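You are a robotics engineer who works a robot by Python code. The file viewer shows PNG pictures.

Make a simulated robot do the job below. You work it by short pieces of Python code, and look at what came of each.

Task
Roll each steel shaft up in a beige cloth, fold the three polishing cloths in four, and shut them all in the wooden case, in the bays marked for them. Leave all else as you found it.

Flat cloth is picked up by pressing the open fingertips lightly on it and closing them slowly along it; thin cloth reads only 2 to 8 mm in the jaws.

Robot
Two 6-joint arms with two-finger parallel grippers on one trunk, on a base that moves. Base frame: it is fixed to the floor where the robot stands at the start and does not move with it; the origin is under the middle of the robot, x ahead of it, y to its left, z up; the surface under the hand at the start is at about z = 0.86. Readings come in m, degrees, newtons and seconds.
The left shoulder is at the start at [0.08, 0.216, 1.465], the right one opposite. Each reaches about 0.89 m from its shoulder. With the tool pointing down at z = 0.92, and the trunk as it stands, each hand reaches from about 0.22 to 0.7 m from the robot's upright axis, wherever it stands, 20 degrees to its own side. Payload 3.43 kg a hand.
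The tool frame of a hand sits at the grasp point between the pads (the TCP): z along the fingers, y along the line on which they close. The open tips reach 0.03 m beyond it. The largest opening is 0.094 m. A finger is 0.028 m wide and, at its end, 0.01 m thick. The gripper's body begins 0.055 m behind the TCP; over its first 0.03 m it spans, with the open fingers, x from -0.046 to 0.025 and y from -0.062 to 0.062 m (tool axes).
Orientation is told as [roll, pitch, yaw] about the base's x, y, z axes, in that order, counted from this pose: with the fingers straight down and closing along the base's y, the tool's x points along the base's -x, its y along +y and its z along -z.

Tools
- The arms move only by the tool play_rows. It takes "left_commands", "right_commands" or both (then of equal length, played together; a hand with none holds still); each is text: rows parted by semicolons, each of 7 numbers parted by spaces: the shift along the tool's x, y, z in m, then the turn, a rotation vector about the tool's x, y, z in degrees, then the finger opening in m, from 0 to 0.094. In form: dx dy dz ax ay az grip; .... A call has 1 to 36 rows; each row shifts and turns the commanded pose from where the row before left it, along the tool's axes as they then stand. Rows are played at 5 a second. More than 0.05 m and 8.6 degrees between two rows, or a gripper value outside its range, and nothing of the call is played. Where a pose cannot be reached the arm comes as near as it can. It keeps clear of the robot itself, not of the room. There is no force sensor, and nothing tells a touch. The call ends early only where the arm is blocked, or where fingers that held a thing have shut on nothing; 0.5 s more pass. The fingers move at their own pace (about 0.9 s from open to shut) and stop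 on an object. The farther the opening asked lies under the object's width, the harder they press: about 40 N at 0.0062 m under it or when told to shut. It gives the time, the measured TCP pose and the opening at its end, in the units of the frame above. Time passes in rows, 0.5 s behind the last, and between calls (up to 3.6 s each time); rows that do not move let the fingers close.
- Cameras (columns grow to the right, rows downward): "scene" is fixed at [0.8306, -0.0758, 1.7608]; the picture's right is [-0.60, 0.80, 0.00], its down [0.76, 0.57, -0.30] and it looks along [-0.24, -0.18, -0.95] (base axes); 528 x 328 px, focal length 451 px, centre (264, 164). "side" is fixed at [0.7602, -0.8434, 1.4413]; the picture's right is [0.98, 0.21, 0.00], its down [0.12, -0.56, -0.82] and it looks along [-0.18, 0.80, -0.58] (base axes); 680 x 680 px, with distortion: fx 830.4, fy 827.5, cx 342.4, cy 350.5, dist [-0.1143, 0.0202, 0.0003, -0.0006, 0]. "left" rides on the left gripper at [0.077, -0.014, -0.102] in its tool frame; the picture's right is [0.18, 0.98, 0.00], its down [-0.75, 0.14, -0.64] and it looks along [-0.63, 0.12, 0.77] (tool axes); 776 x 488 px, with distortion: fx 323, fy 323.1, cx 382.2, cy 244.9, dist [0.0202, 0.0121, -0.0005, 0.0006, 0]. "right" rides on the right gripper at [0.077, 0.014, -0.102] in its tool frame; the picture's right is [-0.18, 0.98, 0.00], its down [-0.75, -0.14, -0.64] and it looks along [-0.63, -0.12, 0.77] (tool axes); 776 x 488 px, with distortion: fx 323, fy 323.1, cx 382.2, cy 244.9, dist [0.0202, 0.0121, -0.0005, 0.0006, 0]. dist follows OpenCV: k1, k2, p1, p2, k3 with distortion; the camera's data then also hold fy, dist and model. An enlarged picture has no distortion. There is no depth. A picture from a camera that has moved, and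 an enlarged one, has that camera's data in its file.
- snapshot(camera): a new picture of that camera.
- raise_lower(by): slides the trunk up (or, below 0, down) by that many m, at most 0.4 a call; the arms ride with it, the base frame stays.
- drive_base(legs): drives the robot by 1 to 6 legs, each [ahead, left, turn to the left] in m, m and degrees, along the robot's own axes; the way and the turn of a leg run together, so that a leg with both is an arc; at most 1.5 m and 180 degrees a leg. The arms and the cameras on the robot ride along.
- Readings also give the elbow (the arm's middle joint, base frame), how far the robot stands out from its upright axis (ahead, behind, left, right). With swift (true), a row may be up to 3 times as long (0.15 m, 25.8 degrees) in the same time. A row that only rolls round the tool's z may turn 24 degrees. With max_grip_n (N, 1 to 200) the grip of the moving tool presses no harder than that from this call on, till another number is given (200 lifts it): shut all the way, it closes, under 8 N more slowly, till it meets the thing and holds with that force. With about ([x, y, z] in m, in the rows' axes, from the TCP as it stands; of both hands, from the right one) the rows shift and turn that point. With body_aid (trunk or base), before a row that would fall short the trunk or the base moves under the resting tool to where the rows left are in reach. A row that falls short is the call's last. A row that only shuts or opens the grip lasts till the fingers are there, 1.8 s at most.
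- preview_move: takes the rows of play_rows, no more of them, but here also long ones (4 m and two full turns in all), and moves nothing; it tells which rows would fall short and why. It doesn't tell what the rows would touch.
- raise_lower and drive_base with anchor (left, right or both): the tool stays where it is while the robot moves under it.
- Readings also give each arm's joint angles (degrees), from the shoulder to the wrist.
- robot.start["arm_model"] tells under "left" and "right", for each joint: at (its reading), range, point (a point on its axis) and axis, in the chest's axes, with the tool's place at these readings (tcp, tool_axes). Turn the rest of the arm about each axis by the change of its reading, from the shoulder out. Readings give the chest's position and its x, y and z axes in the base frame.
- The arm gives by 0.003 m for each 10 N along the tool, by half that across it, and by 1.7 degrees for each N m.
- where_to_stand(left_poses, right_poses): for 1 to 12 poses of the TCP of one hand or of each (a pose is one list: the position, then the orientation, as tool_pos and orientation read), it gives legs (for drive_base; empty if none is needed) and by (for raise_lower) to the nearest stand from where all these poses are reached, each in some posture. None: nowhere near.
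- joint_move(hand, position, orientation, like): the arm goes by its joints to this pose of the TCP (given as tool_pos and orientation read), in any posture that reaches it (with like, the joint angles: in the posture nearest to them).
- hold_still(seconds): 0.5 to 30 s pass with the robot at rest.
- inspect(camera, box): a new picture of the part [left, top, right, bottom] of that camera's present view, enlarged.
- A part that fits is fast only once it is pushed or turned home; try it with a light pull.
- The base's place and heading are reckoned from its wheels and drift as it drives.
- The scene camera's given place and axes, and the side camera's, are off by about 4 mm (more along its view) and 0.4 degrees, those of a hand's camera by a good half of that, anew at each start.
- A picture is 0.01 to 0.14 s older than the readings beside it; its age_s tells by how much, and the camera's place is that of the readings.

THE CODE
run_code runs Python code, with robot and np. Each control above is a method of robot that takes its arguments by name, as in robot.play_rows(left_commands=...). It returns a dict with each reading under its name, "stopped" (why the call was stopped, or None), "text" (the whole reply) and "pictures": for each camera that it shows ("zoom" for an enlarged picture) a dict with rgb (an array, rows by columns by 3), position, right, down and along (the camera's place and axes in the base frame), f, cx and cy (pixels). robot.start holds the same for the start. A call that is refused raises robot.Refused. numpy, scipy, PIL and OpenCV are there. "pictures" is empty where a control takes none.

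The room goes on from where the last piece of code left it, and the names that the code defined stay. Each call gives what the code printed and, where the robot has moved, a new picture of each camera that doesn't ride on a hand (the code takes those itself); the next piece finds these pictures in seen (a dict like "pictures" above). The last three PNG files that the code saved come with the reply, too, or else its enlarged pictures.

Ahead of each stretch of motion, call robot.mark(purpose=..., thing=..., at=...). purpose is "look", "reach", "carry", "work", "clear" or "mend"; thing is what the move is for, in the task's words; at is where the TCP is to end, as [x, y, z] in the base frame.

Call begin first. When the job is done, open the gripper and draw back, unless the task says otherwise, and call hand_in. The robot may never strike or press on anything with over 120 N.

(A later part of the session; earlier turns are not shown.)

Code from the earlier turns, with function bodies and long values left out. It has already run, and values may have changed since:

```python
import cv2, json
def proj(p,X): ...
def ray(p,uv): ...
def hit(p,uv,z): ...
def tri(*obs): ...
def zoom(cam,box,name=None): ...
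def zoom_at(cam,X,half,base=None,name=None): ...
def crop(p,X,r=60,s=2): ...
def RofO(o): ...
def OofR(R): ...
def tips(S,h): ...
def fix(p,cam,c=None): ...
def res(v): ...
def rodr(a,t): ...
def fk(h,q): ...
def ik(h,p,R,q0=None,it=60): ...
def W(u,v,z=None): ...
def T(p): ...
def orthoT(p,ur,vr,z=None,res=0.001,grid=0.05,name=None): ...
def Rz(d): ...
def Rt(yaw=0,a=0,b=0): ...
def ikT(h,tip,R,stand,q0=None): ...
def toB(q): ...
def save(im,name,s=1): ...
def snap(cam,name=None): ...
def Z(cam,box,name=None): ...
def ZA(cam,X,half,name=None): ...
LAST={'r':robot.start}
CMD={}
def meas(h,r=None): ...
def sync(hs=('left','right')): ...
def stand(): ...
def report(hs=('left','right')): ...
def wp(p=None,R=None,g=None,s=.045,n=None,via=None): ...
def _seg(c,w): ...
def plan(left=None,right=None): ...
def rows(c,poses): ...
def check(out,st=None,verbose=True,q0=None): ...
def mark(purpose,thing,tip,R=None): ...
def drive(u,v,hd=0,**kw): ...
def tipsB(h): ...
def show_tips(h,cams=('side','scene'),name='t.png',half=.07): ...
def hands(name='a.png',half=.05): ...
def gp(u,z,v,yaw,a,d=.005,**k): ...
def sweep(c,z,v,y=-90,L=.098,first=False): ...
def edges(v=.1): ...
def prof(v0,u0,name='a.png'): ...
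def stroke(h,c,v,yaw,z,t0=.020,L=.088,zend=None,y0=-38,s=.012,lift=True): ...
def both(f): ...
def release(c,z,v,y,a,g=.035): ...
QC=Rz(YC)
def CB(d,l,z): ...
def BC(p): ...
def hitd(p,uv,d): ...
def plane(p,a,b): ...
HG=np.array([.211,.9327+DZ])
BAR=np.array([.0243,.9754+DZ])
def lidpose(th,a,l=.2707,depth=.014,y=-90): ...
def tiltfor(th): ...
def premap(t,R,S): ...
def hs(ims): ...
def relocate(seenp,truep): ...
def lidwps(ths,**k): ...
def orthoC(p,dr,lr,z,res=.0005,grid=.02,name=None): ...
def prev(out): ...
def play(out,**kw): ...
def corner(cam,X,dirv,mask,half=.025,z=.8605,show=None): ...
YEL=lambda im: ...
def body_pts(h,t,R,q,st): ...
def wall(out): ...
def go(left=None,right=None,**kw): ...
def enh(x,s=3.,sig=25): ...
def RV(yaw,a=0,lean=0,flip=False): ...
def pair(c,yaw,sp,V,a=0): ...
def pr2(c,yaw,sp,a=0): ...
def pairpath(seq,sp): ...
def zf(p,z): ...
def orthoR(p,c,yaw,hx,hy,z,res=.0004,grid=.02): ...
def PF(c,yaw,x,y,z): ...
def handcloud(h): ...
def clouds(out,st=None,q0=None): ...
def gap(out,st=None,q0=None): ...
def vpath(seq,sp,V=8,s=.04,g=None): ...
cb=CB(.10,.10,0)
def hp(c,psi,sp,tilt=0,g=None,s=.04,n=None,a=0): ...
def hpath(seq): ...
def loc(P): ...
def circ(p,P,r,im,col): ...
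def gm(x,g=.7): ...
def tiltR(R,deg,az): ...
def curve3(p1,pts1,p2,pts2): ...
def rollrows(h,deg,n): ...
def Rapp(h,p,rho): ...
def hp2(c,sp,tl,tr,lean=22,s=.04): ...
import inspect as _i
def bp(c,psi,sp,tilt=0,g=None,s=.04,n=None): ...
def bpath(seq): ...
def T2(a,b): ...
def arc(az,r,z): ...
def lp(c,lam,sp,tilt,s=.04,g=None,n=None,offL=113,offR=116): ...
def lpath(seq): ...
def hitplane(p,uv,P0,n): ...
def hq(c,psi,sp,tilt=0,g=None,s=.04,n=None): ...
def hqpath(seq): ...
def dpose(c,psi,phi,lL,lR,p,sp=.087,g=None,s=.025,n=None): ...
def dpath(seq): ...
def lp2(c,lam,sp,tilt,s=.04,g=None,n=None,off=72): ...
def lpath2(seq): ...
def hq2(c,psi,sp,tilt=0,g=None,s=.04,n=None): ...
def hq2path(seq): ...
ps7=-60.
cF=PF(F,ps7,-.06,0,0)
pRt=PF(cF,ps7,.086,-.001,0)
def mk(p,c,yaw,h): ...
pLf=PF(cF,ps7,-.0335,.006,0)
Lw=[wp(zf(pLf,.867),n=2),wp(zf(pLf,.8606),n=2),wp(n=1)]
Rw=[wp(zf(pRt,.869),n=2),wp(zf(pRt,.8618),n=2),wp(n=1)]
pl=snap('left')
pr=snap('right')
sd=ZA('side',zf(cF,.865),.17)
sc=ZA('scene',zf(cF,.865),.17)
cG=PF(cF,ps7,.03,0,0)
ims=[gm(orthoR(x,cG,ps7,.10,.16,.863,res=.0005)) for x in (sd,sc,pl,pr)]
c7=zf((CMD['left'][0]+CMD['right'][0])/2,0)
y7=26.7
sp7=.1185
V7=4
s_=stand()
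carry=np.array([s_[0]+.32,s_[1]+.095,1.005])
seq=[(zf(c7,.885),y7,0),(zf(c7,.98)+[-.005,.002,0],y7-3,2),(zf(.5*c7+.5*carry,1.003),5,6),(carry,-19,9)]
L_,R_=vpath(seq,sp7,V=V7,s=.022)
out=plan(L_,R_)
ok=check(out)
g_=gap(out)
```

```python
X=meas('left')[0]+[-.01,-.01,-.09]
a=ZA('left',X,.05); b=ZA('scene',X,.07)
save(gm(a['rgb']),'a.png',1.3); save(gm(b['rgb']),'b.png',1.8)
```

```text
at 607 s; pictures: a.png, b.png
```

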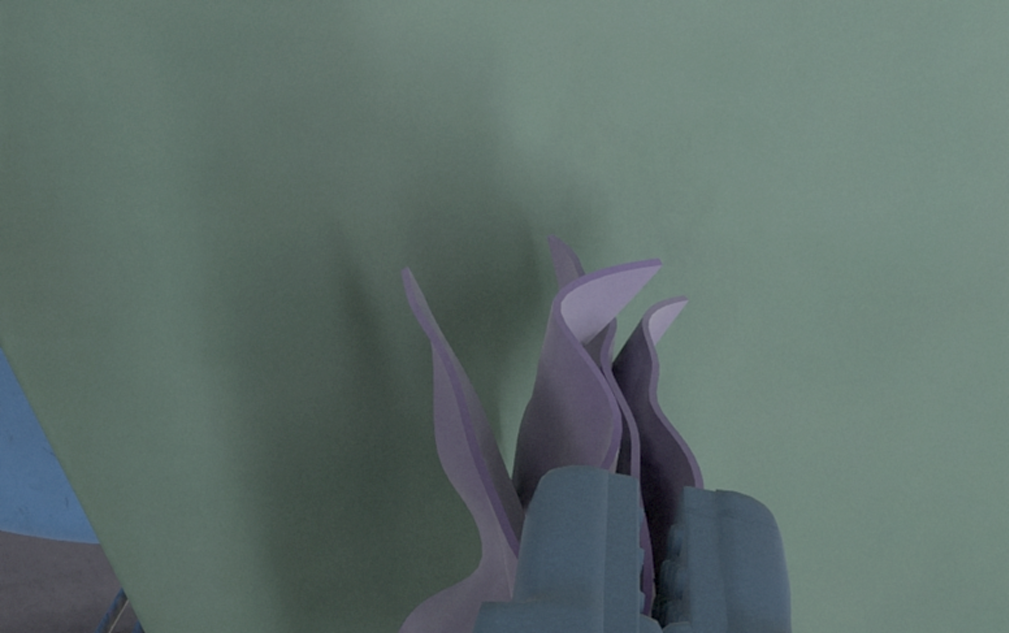

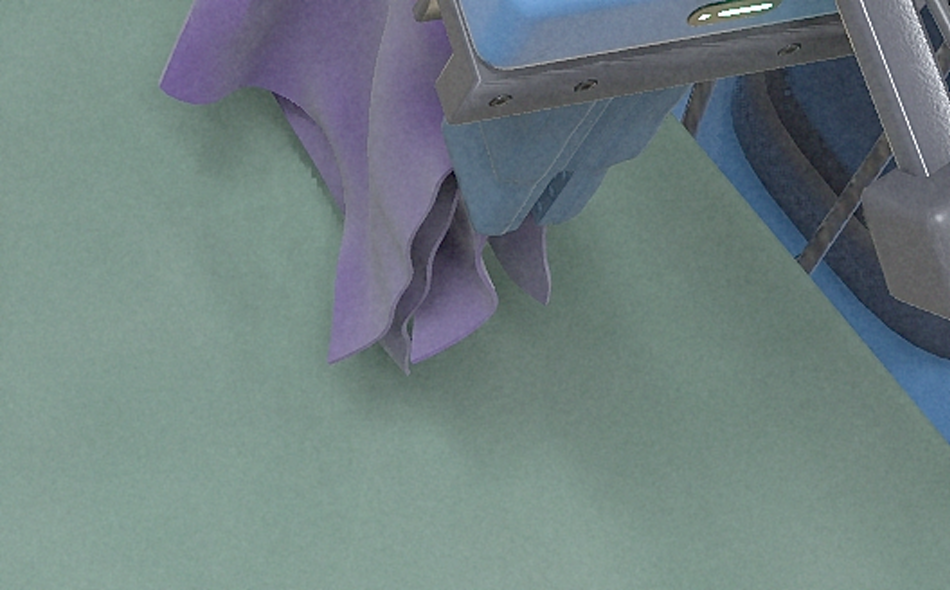

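```python
mark('carry','purple polishing cloth',(.48,.395,1.005))
drive(.16,.30,0)
pl=snap('left'); pr=snap('right')
ims=[orthoR(p,cb,-19,.14,.14,.9335,res=.0004) for p in (pl,pr)]
save(np.hstack([gm(ims[0]),gm(ims[1])]),'o.png',1)
print(BC(meas('left')[0]).round(3),BC(meas('right')[0]).round(3),meas('left')[2],meas('right')[2])
```

```text
stand [ 0.1607  0.2918 -0.079   1.5045] None [0.38, 0.41, 0.37, 0.36]
[-0.096  0.137  1.005] [-0.097  0.018  1.005] 0.0031 0.0028
at 611 s; pictures: scene, side, o.png
```

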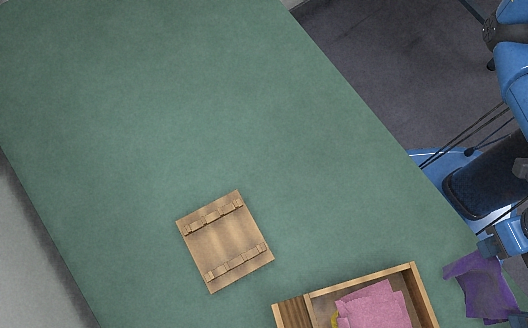

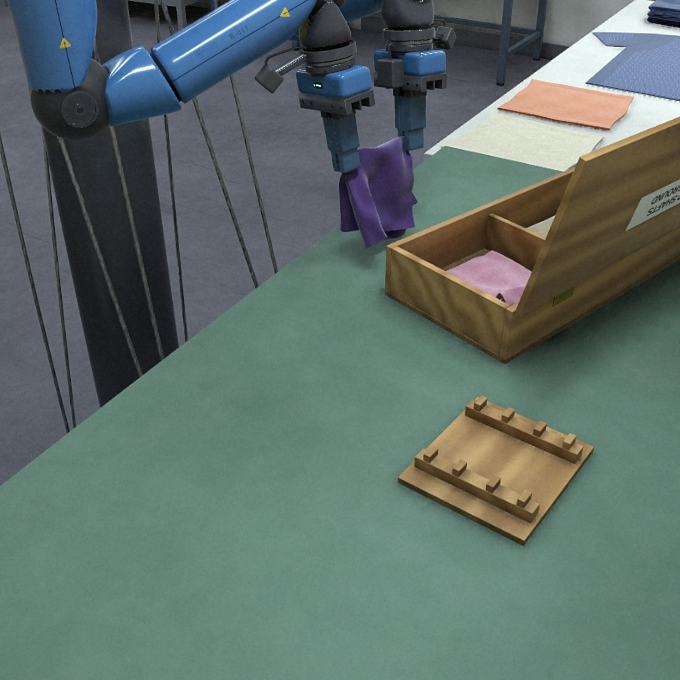

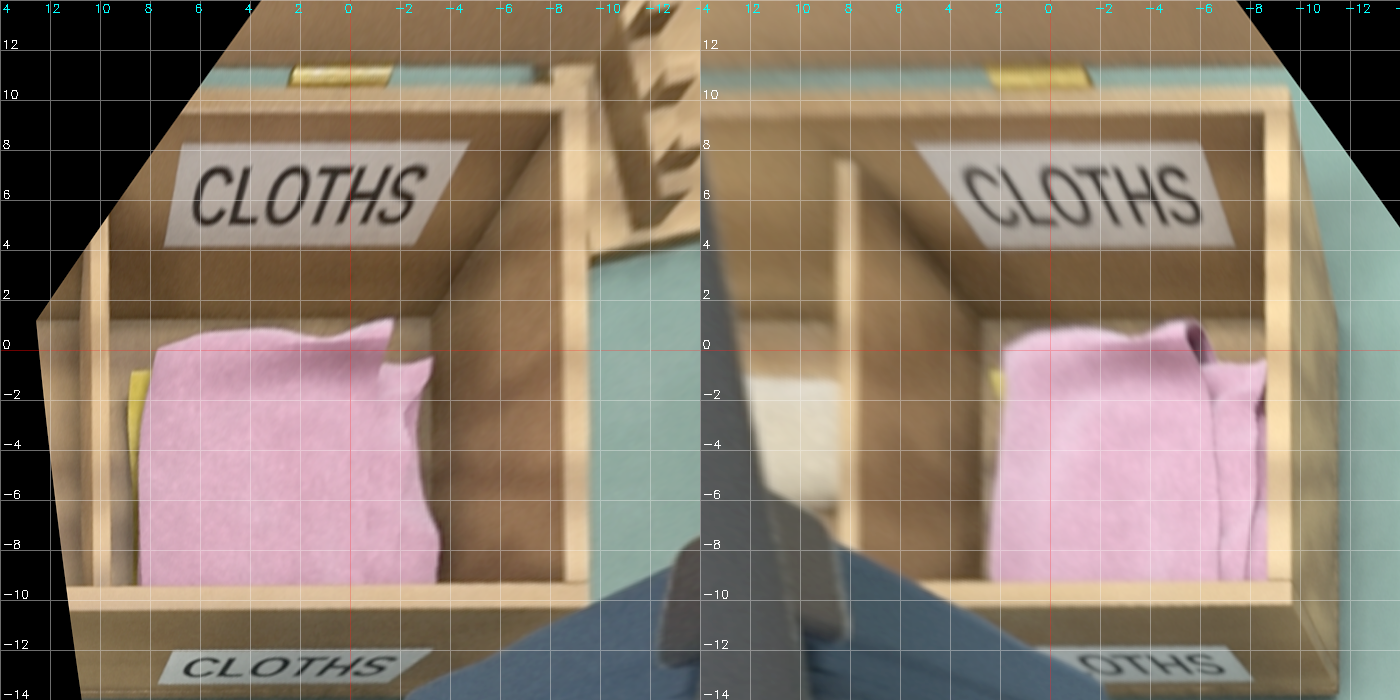

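```python
relocate([CB(.0972,.1042,0)],[CB(.1,.1,0)])
for h in CMD: CMD[h][2]=0.
l7=.101
tr=[(-.035,.990,7),(.005,.976,5),(.042,.957,3),(.078,.938,1),(.112,.926,0),(.134,.915,0),(.142,.900,0)]
L_,R_=vpath([(CB(d,l7,z),-19,a) for d,z,a in tr],sp7,V=V7,s=.016)
out=plan(L_,R_); ok=check(out); print(gap(out).min())
if ok:
    mark('carry','purple polishing cloth',CB(.142,l7,.90))
    go(L_,R_)
    pl=snap('left'); pr=snap('right')
    save(gm(np.hstack([pl['rgb'],pr['rgb']])),'h.png',1)
    p=ZA('side',CB(.08,.1,.91),.12); save(gm(p['rgb']),'z.png',1)
```

```text
turn 0.0 shift [-0.0013  0.0049] resid mm [[0.0, 0.0]]
left 21 rows; short: [] max joint step 4 elbow min 59.0 wrist -106.0 -86.0
right 21 rows; short: [] max joint step 3 elbow min 66.0 wrist -107.0 -85.0
0.034
left tip [0.7334 0.3881 0.8996] err mm [-0.4  1.9 -0.4] deg 0.2 open 0.0031 q [-11  26   0  60   4 -86 -98]
right tip [0.6953 0.2757 0.9001] err mm [0.1 1.6 0.1] deg 0.2 open 0.0028 q [-23  22   0  66   3 -85 -49]
at 617 s; pictures: scene, side, h.png, z.png
```

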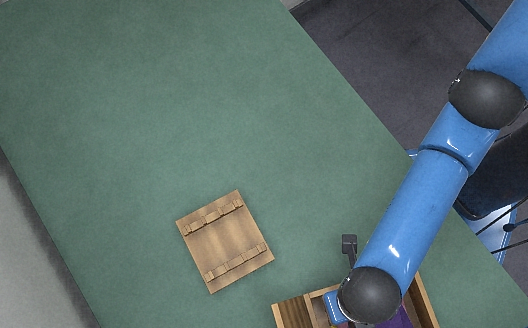

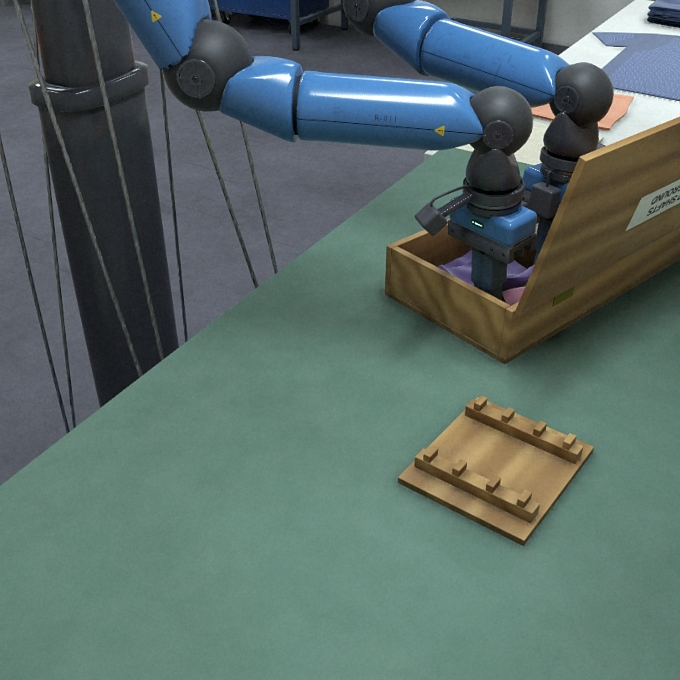

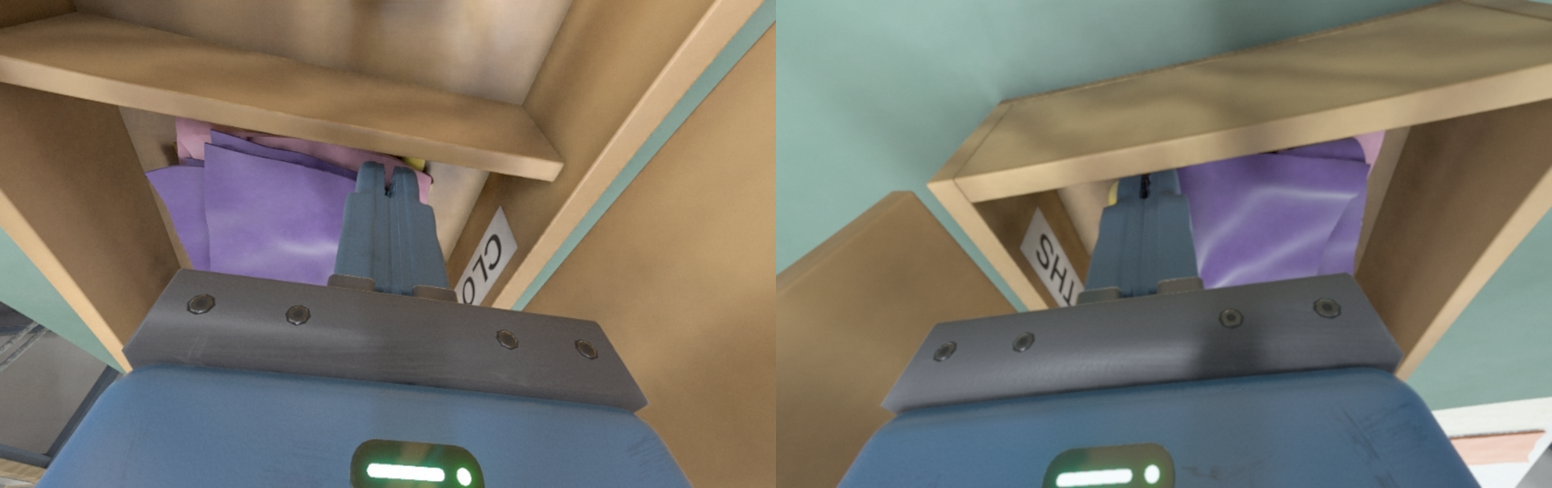

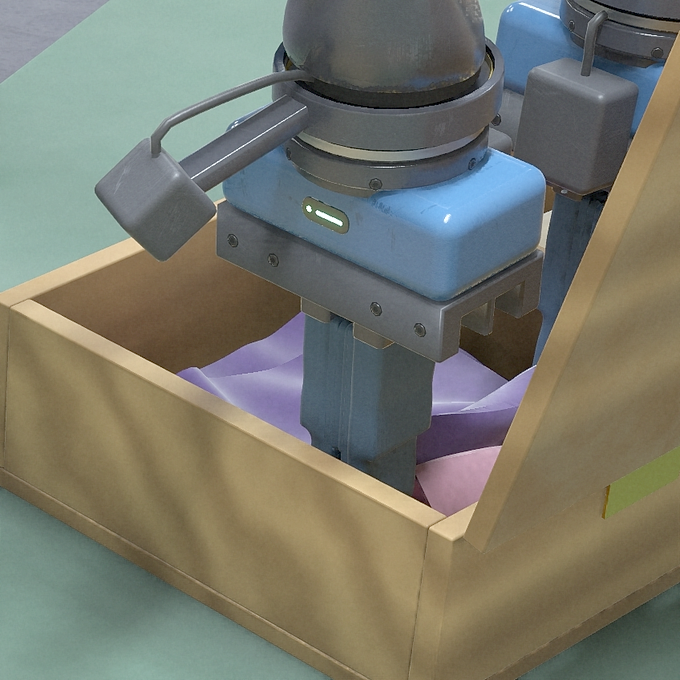

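```python
for uv in [(147,173),(205,143),(211,131)]: print(BC(hit(pl,uv,.888)).round(3))
rl=[(CB(.143,l7,.900),-19,1,.01,1),(CB(.151,l7,.902),-19,5,.034,3),(CB(.157,l7,.911),-19,8,.034,1),(CB(.15,l7,.94),-19,9,.034,1),(CB(.11,l7,.985),-19,9,.034,2)]
L_,R_=vpath(rl,sp7,V=V7)
out=plan(L_,R_); ok=check(out); print(gap(out).min())
if ok:
    mark('clear','purple polishing cloth',CB(.11,l7,.985))
    go(L_,R_)
    pl=snap('left'); pr=snap('right')
    save(gm(np.hstack([pl['rgb'],pr['rgb']])),'h.png',1)
    p=ZA('side',CB(.1,.1,.91),.11); save(gm(p['rgb']),'z.png',1)
```

```text
[0.027 0.14  0.888]
[0.058 0.162 0.888]
[0.061 0.169 0.888]
left 8 rows; short: [] max joint step 9 elbow min 60.0 wrist -98.0 -82.0
right 8 rows; short: [] max joint step 8 elbow min 67.0 wrist -98.0 -82.0
0.035
left tip [0.7041 0.398  0.9842] err mm [ 0.6  1.4 -0.8] deg 0.3 open 0.0342 q [-10  14   0  92   5 -98 -98]
right tip [0.6652 0.2861 0.9845] err mm [ 0.3  1.6 -0.5] deg 0.2 open 0.0337 q [-29  14   0  93  -4 -98 -44]
at 619 s; pictures: scene, side, h.png, z.png
```

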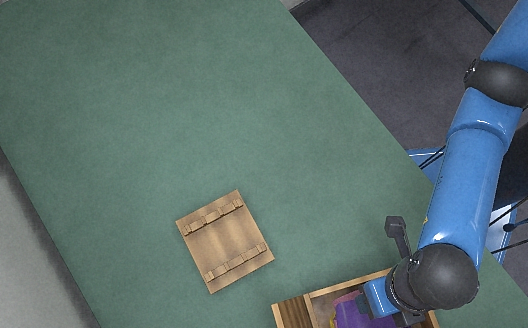

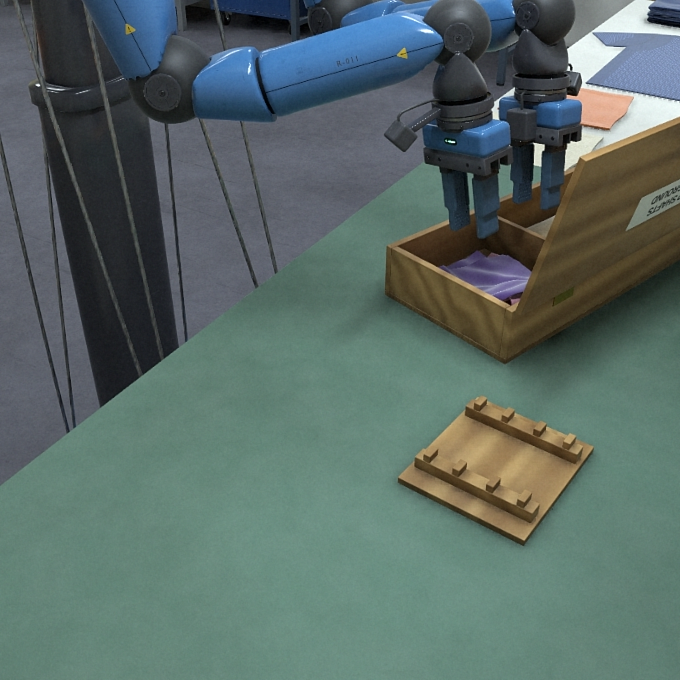

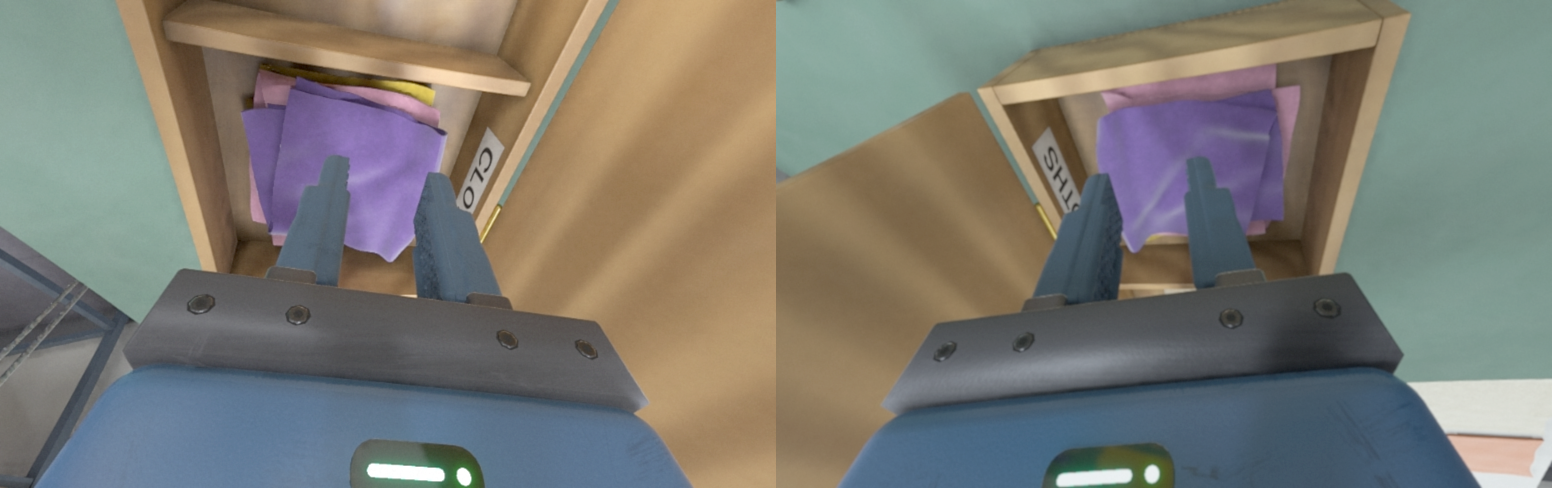

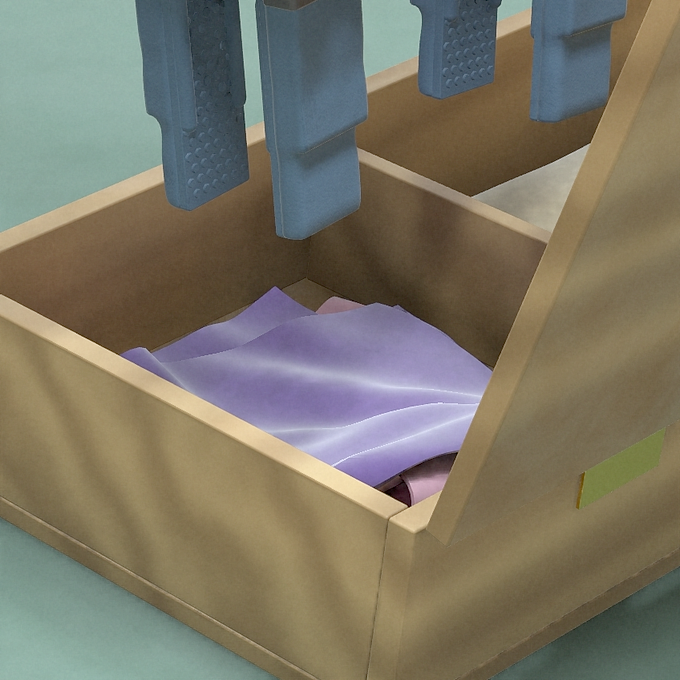

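```python
a=ZA('left',CB(.1,.1,.895),.10); b=ZA('right',CB(.1,.1,.895),.10)
save(gm(a['rgb']),'a.png',1.5); save(gm(b['rgb']),'b.png',1.5)
for nm,ua,ub in [('bottom corner',(243,111),(1283-776,219)),('back-left',(447,134),(1137-776,253)),('back-right',(391,262),(1098-776,120))]:
    X,e=tri((pl,ua),(pr,ub)); print(nm,BC(X).round(3),e)
```

```text
bottom corner [0.033 0.146 0.887] [0.1, 0.1]
back-left [0.161 0.159 0.911] [3.4, 2.5]
back-right [0.153 0.034 0.914] [1.6, 2.4]
at 619 s; pictures: a.png, b.png
```

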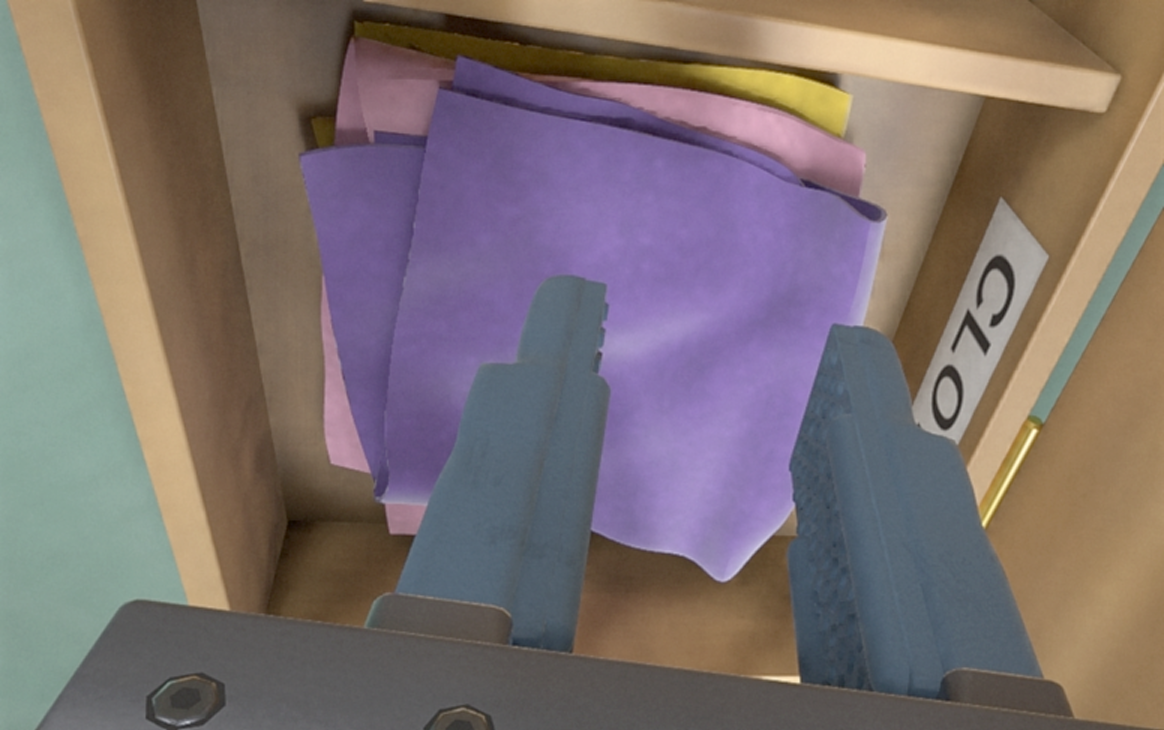

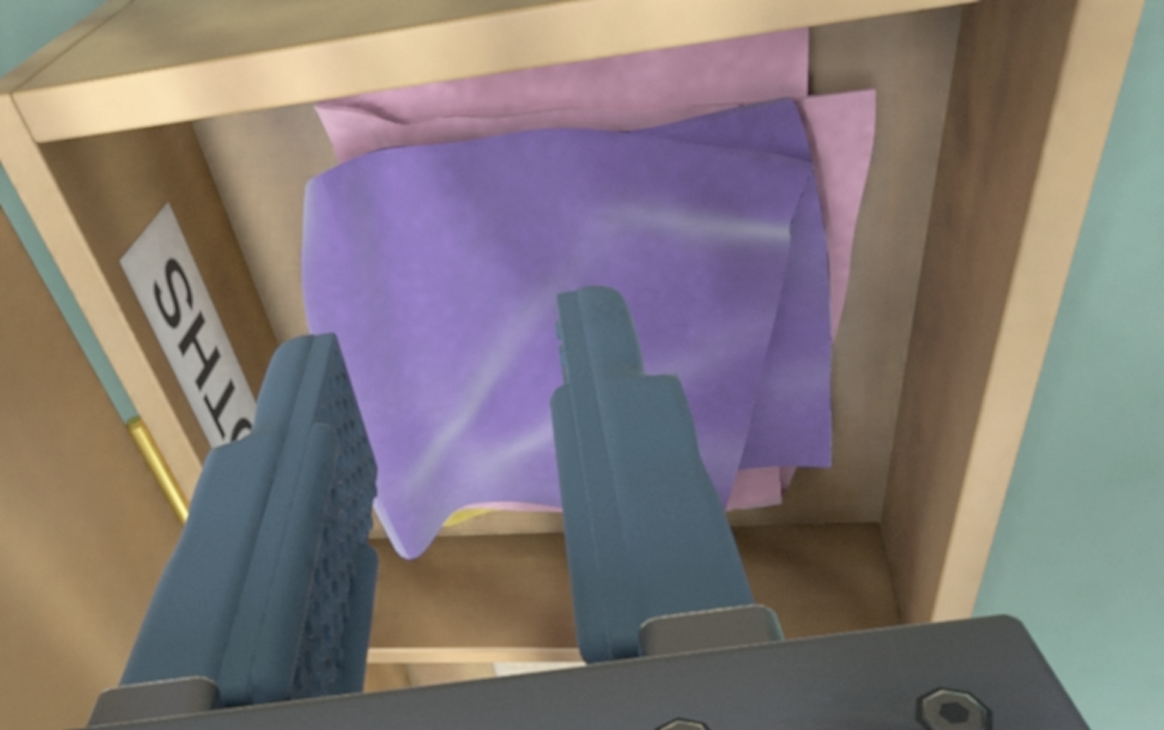

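```python
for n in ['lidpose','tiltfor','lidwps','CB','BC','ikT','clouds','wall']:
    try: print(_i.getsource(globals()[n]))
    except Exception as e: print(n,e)
print(stand())
```

```text
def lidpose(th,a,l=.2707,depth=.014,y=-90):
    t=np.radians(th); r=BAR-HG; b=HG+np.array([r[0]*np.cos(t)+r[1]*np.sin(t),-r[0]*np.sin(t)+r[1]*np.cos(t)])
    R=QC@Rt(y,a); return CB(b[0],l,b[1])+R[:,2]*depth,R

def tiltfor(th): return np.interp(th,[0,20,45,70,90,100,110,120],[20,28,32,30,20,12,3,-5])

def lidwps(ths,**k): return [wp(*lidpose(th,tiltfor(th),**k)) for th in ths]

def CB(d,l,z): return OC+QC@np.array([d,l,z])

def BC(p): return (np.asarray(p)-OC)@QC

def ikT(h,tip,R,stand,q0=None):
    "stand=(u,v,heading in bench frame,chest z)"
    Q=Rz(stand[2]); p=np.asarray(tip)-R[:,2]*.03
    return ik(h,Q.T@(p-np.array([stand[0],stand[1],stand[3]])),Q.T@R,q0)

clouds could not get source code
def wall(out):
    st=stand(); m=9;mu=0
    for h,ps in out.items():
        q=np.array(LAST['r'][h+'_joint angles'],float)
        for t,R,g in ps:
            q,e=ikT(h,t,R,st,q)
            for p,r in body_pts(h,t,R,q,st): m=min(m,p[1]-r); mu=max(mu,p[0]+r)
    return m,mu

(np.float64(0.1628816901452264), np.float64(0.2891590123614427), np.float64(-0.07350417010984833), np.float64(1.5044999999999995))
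at 619 s; pictures: none, as the robot has not moved
```

```python
print(BAR,HG)
def tl2(th): return np.interp(th,[0,20,45,70,80,90,100,105.8],[18,24,28,26,22,16.5,8.5,3.5])
def lidseq():
    p0,R0_=lidpose(105.8,3.5,depth=.009)
    S=[(CB(.20,.275,1.16),QC@Rt(-90,28),.02),(CB(.285,.272,1.168),QC@Rt(-90,18),.02),(p0-R0_[:,2]*.048,R0_,.02),(p0,R0_,.02)]
    for th in (100,95,90,80,70,60,45,30,20,10,0): S.append((*lidpose(th,tl2(th),depth=.009),0.))
    return S
S=lidseq()
for p,R,g in S: print(BC(p).round(3),end=' ')
print()
for st in [(.15,.33,-10,1.5045),(.163,.289,0,1.5045),(.152,.29,-12,1.5045),(.155,.29,-16,1.5045)]:
    q=np.array(LAST['r']['left_joint angles'],float); o=[]
    for p,R,g in S:
        q,e=ikT('left',p,R,st,q); o.append((int(q[3]),int(q[5]),round(float(e),3)))
    print(st,o)
```

```text
[0.0243 0.977 ] [0.211  0.9343]
[0.2   0.275 1.16 ] [0.285 0.272 1.168] [0.301 0.271 1.141] [0.303 0.271 1.093] [0.287 0.271 1.102] [0.272 0.271 1.108] [0.256 0.271 1.112] [0.224 0.271 1.117] [0.191 0.271 1.116] [0.159 0.271 1.109] [0.113 0.271 1.089] [0.075 0.271 1.057] [0.054 0.271 1.03 ] [0.038 0.271 1.   ] [0.027 0.271 0.968] 
(0.15, 0.33, -10, 1.5045) [(104, -102, 0.0), (75, -101, 0.0), (44, -98, 0.0), (33, -89, 0.0), (56, -96, 0.0), (68, -98, 0.0), (77, -98, 0.0), (91, -99, 0.0), (101, -98, 0.0), (108, -99, 0.0), (115, -96, 0.0), (117, -95, 0.0), (116, -93, 0.0), (114, -91, 0.0), (109, -89, 0.0)]
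(0.163, 0.289, 0, 1.5045) [(99, -100, 0.0), (67, -98, 0.0), (27, -90, 0.0), (8, -76, 0.01), (22, 107, 1.01), (2, 115, 0.985), (40, 109, 0.583), (75, 110, 0.574), (89, 109, 0.578), (98, 110, 0.581), (107, 108, 0.593), (109, 108, 0.602), (108, 107, 0.608), (105, 107, 0.61), (100, 107, 0.611)]
(0.152, 0.29, -12, 1.5045) [(106, -104, 0.0), (78, -103, 0.0), (51, -102, 0.0), (43, -94, 0.0), (61, -98, 0.0), (72, -100, 0.0), (81, -100, 0.0), (94, -100, 0.0), (103, -99, 0.0), (110, -100, 0.0), (116, -98, 0.0), (118, -96, 0.0), (117, -94, 0.0), (114, -92, 0.0), (110, -90, 0.0)]
(0.155, 0.29, -16, 1.5045) [(109, -105, 0.0), (83, -105, 0.0), (58, -106, 0.0), (52, -98, 0.0), (67, -101, 0.0), (77, -102, 0.0), (85, -102, 0.0), (98, -102, 0.0), (107, -101, 0.0), (113, -101, 0.0), (119, -99, 0.0), (120, -97, 0.0), (119, -95, 0.0), (116, -93, 0.0), (112, -90, 0.0)]
at 619 s; pictures: none, as the robot has not moved
```

```python
s0=stand(); s1=(.152,.29,-13)
def pre(p,R):
    Q=Rz(s0[2]-s1[2]); return np.array([s0[0],s0[1],0])+Q@(np.array(p,float)-[s1[0],s1[1],0]),Q@R
pLp,RLp=pre(CB(.09,.27,1.11),QC@Rt(-90,27)); pRp,RRp=pre((.44,.08,1.0),RV(-19,10,0,True))
print(BC(pLp).round(3),BC(pRp).round(3))
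Lw=[wp(CB(.08,.22,1.03),RV(-16,14,0),.03),wp(pLp,RLp,.02)]
Rw=[wp(CB(.03,.02,1.0),RV(-16,10,0,True),.05),wp(pRp,RRp,.06)]
out=plan(Lw,Rw); ok=check(out); print(gap(out))
if ok:
    mark('reach','lid of the wooden case',CB(.09,.27,1.11))
    go(Lw,Rw)
    pl=snap('left'); save(gm(pl['rgb']),'h.png',1.6)
```

```text
[0.001 0.367 1.11 ] [-0.011 -0.143  1.   ]
left 7 rows; short: [] max joint step 7 elbow min 100.0 wrist -105.0 -100.0
right 7 rows; short: [] max joint step 8 elbow min 101.0 wrist -106.0 -102.0
[0.069 0.095 0.149 0.2   0.245 0.283 0.313]
left tip [0.668  0.6297 1.1091] err mm [-0.3  2.  -0.9] deg 0.3 open 0.019 q [  23    6    0  122   14 -104 -113]
right tip [0.4904 0.1507 1.0008] err mm [-0.2  1.8  0.8] deg 0.5 open 0.0601 q [ -22  -19    0  131   -5 -103  -64]
at 621 s; pictures: scene, side, h.png
```

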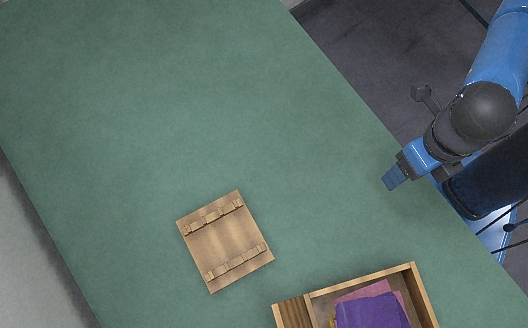

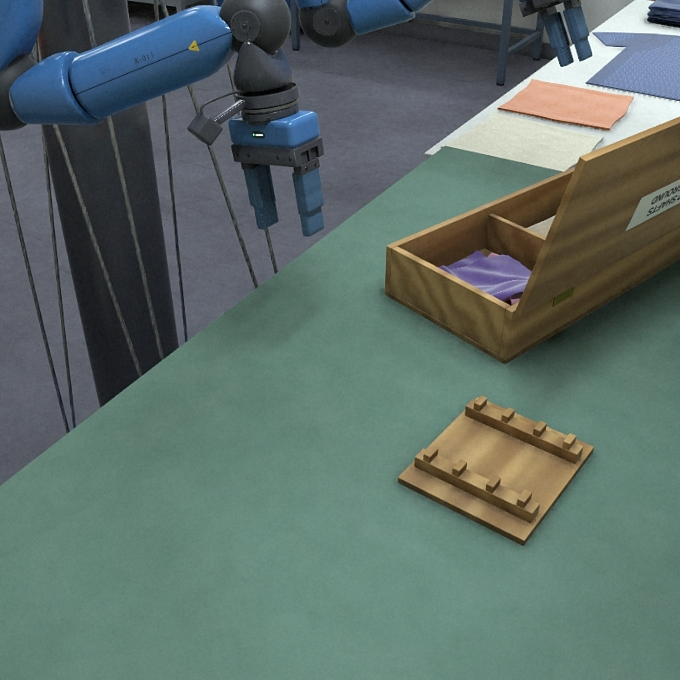

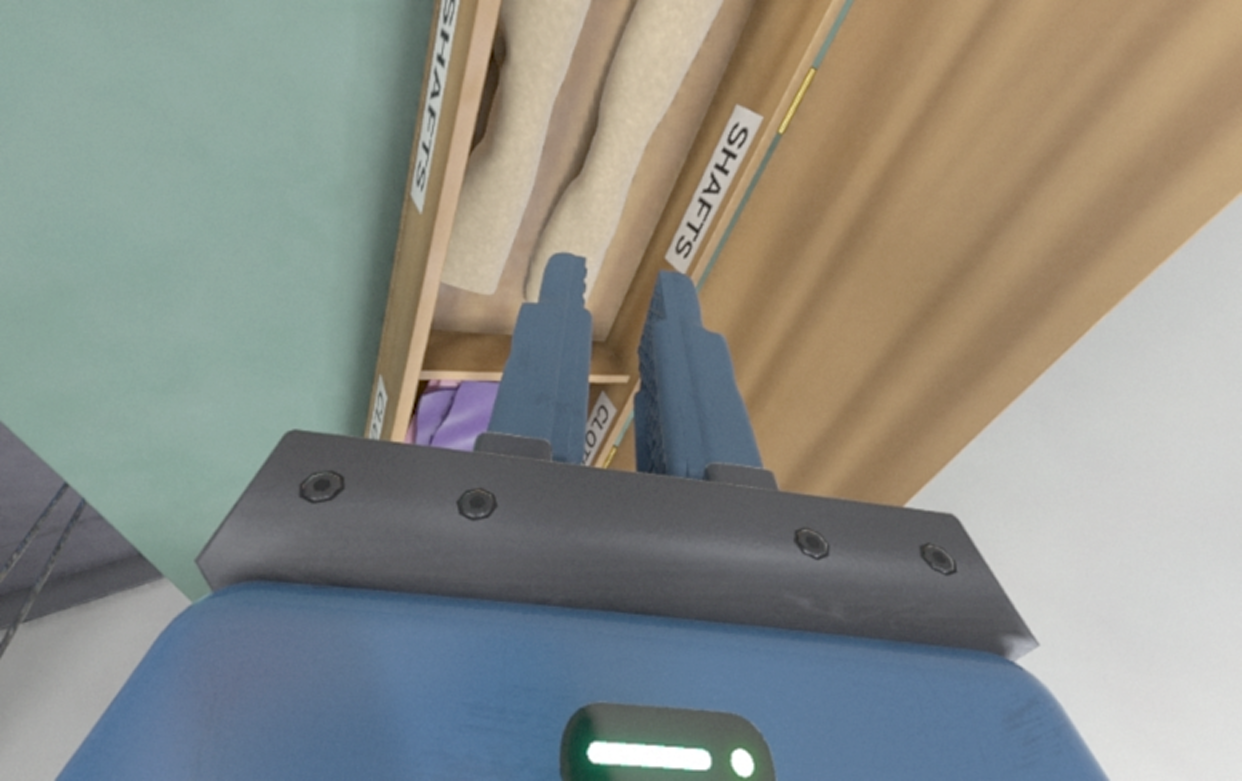

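```python
drive(*s1)
pl=snap('left'); pr=snap('right')
print(BC(meas('left')[0]).round(3))
save(np.hstack([gm(orthoR(pl,CB(.1,.2,0),-19,.14,.16,.9335,res=.0004)),gm(orthoR(pr,cb,-19,.14,.14,.9335,res=.0004))]),'o.png',1)
save(gm(pl['rgb']),'h.png',1.3)
```

```text
stand [  0.1519   0.2892 -12.6627   1.5045] None [0.52, 0.4, 0.45, 0.35]
[0.088 0.274 1.109]
at 623 s; pictures: scene, side, o.png, h.png
```

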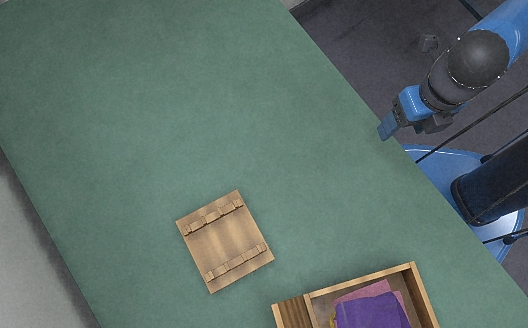

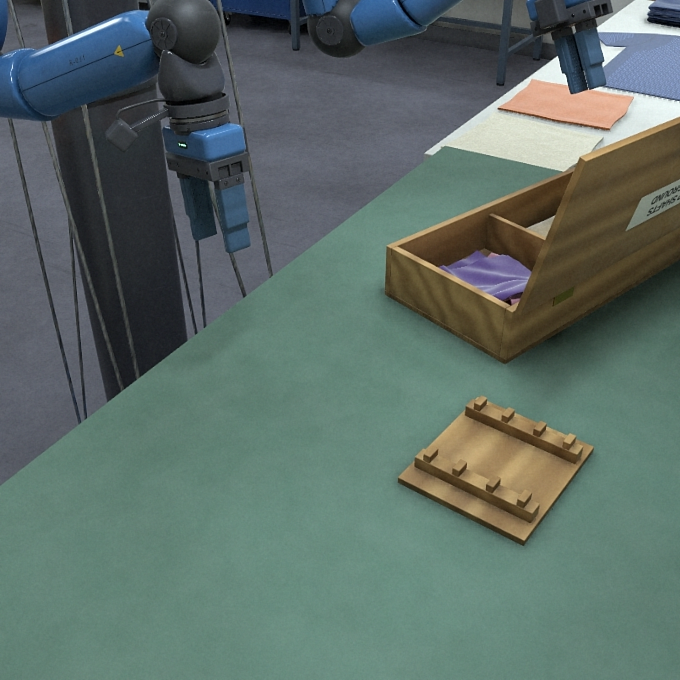

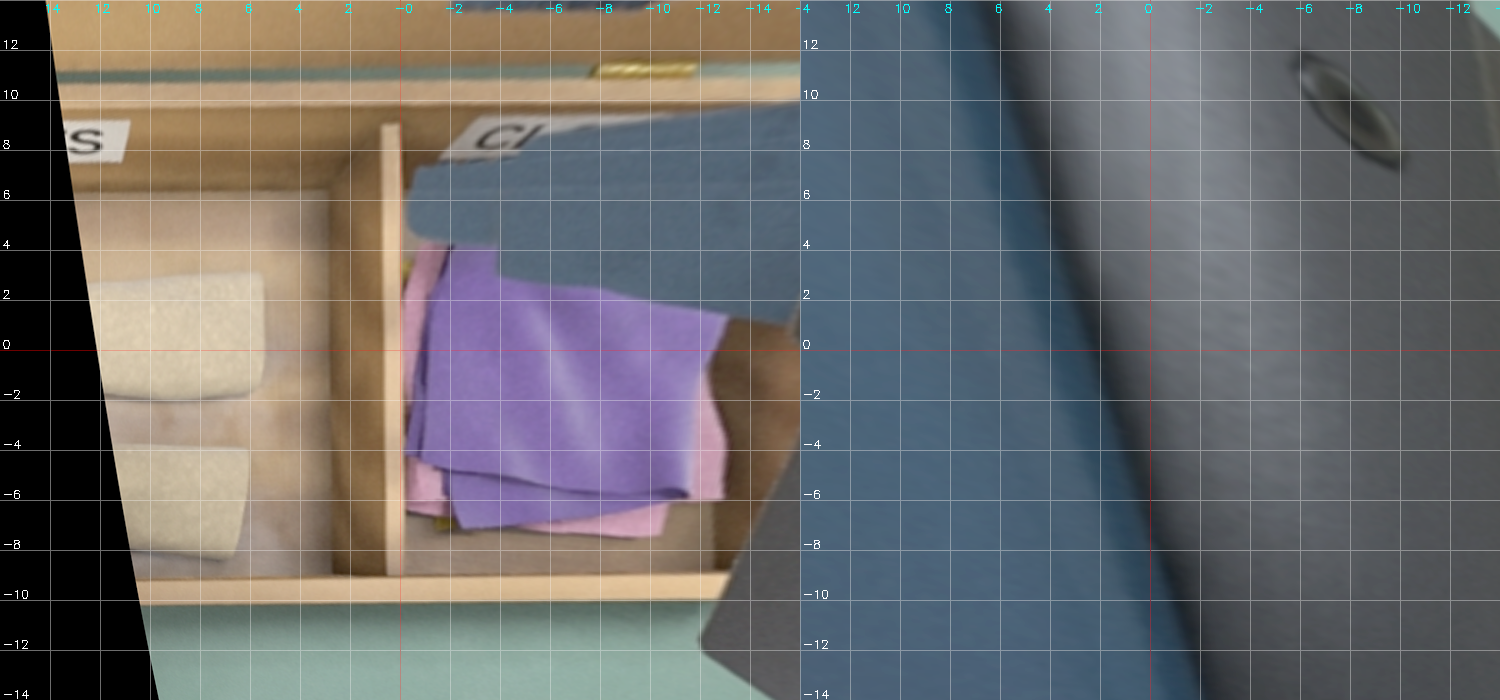

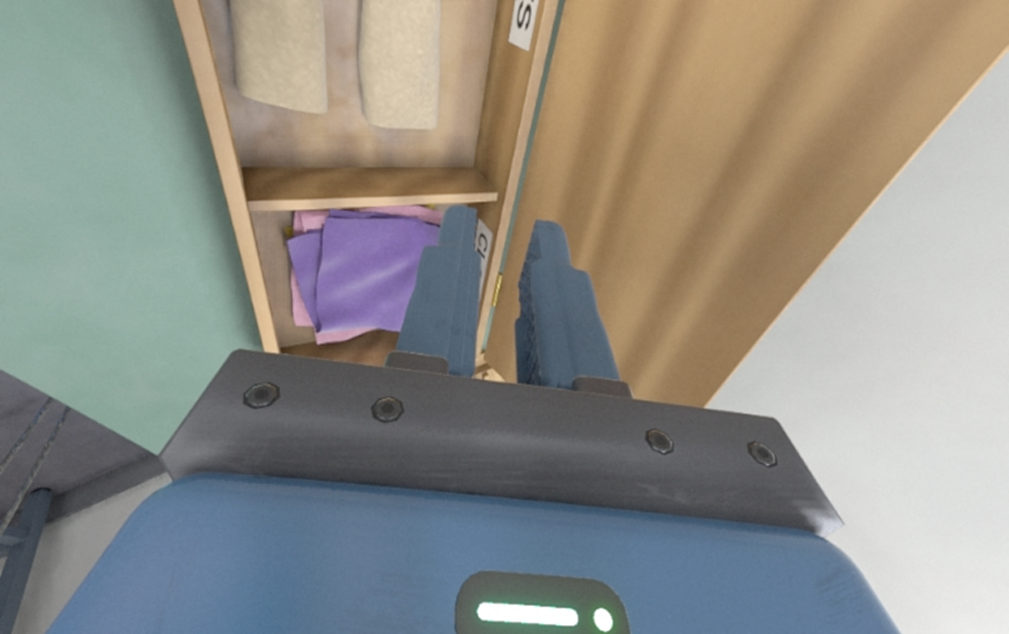

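```python
relocate([CB(-.002,.303,0),CB(.0005,.083,0)],[CB(0,.30,0),CB(0,.08,0)])
CMD['left'][2]=.02; CMD['right'][2]=.06
S=lidseq()
Lw=[wp(S[0][0],S[0][1],.02,s=.04),wp(S[1][0],S[1][1],.02,s=.03),wp(S[2][0]+[0,0,.004],S[2][1],.02,s=.02)]
out=plan(Lw,None); ok=check(out)
if ok:
    mark('reach','lid of the wooden case',S[3][0],S[3][1])
    go(Lw,None)
    t=meas('left')[0]
    z=ZA('left',t+[0,0,-.03],.06); im=gm(z['rgb']).copy()
    def barpts(th):
        t_=np.radians(th); r=BAR-HG; b=HG+np.array([r[0]*np.cos(t_)+r[1]*np.sin(t_),-r[0]*np.sin(t_)+r[1]*np.cos(t_)])
        return np.array([CB(b[0],l,b[1]) for l in np.linspace(.22,.32,11)])
    for u_ in proj(z,barpts(105.8)): cv2.circle(im,(int(u_[0]),int(u_[1])),2,(255,0,0),-1)
    save(im,'h.png',1.5)
    z=ZA('side',t+[0,0,-.03],.06); im=gm(z['rgb']).copy()
    for u_ in proj(z,barpts(105.8)): cv2.circle(im,(int(u_[0]),int(u_[1])),2,(255,0,0),-1)
    save(im,'z.png',1)
```

```text
turn 0.65 shift [0.0003 0.0031] resid mm [[-0.0, -0.0], [0.0, 0.0]]
left 9 rows; short: [] max joint step 15 elbow min 53.0 wrist -105.0 -104.0
left tip [0.9206 0.44   1.1456] err mm [1.  1.  0.3] deg 0.2 open 0.019 q [  10   54    0   53    1 -104 -105]
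at 625 s; pictures: scene, side, h.png, z.png
```

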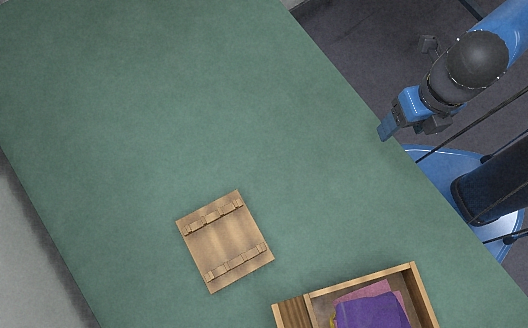

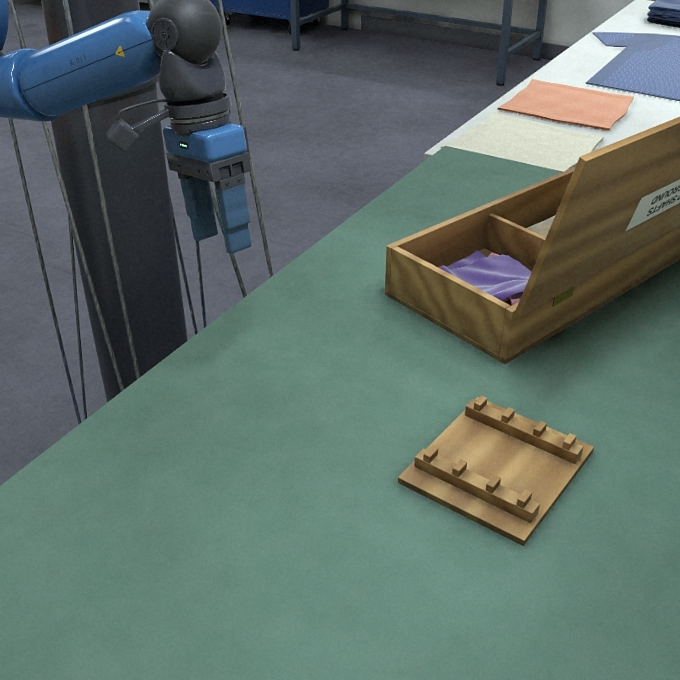

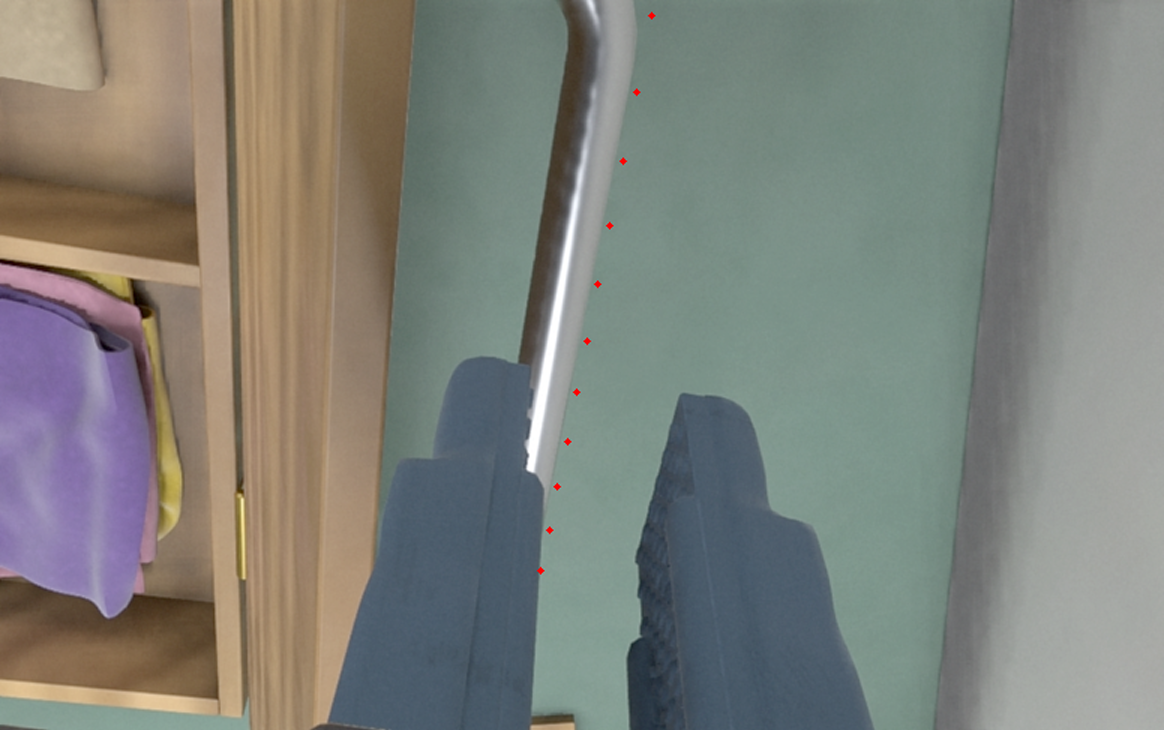

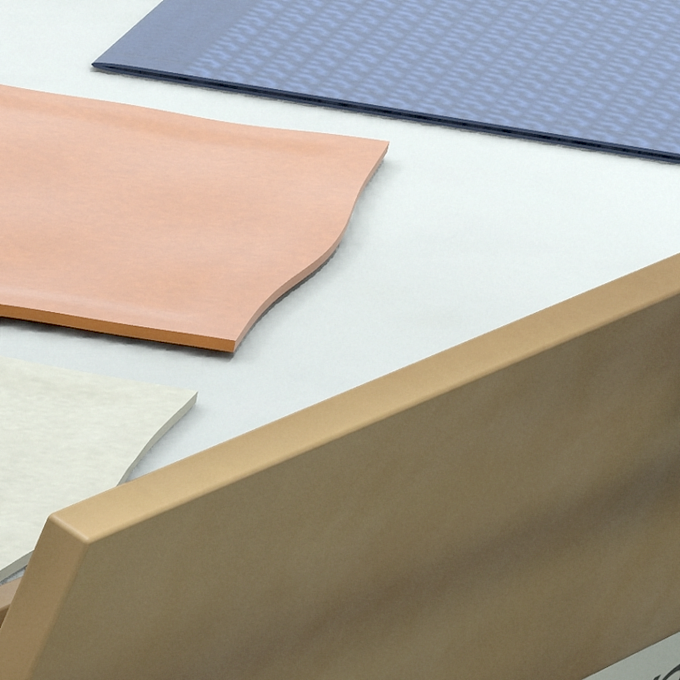

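```python
z=ZA('left',meas('left')[0]+[0,0,-.03],.06); im=z['rgb'].astype(float)
print('cam',BC(z['position']).round(4) if 'position' in z else z.keys())
for nm,uv,zz in [('bar L',(548,200),1.103),('bar R',(607,200),1.103),('bar L2',(521,350),1.103),('bar R2',(577,350),1.103),('edge out',(401,200),1.136),('edge in',(337,200),1.138),('edge out2',(385,420),1.136),('back wall in',(199,260),.9335),('back wall out',(236,260),.9335)]:
    print(nm,BC(hit(z,np.array(uv)/1.5,zz)).round(4))
print('pred bar',BC(barpts(105.8)[5]).round(4),BC(barpts(104)[5]).round(4),'tip',BC(meas('left')[0]).round(4))
```

```text
cam [0.2778 0.3462 1.2757]
bar L [0.2923 0.2924 1.103 ]
bar R [0.3015 0.294  1.103 ]
bar L2 [0.2918 0.2668 1.103 ]
bar R2 [0.3014 0.2683 1.103 ]
edge out [0.2711 0.2996 1.136 ]
edge in [0.2634 0.299  1.138 ]
edge out2 [0.2712 0.2681 1.136 ]
back wall in [0.1997 0.2029 0.9335]
back wall out [0.2111 0.2048 0.9335]
pred bar [0.3029 0.27   1.1023] [0.2976 0.27   1.1051] tip [0.3011 0.272  1.1456]
at 625 s; pictures: 1602_zoom.png
```

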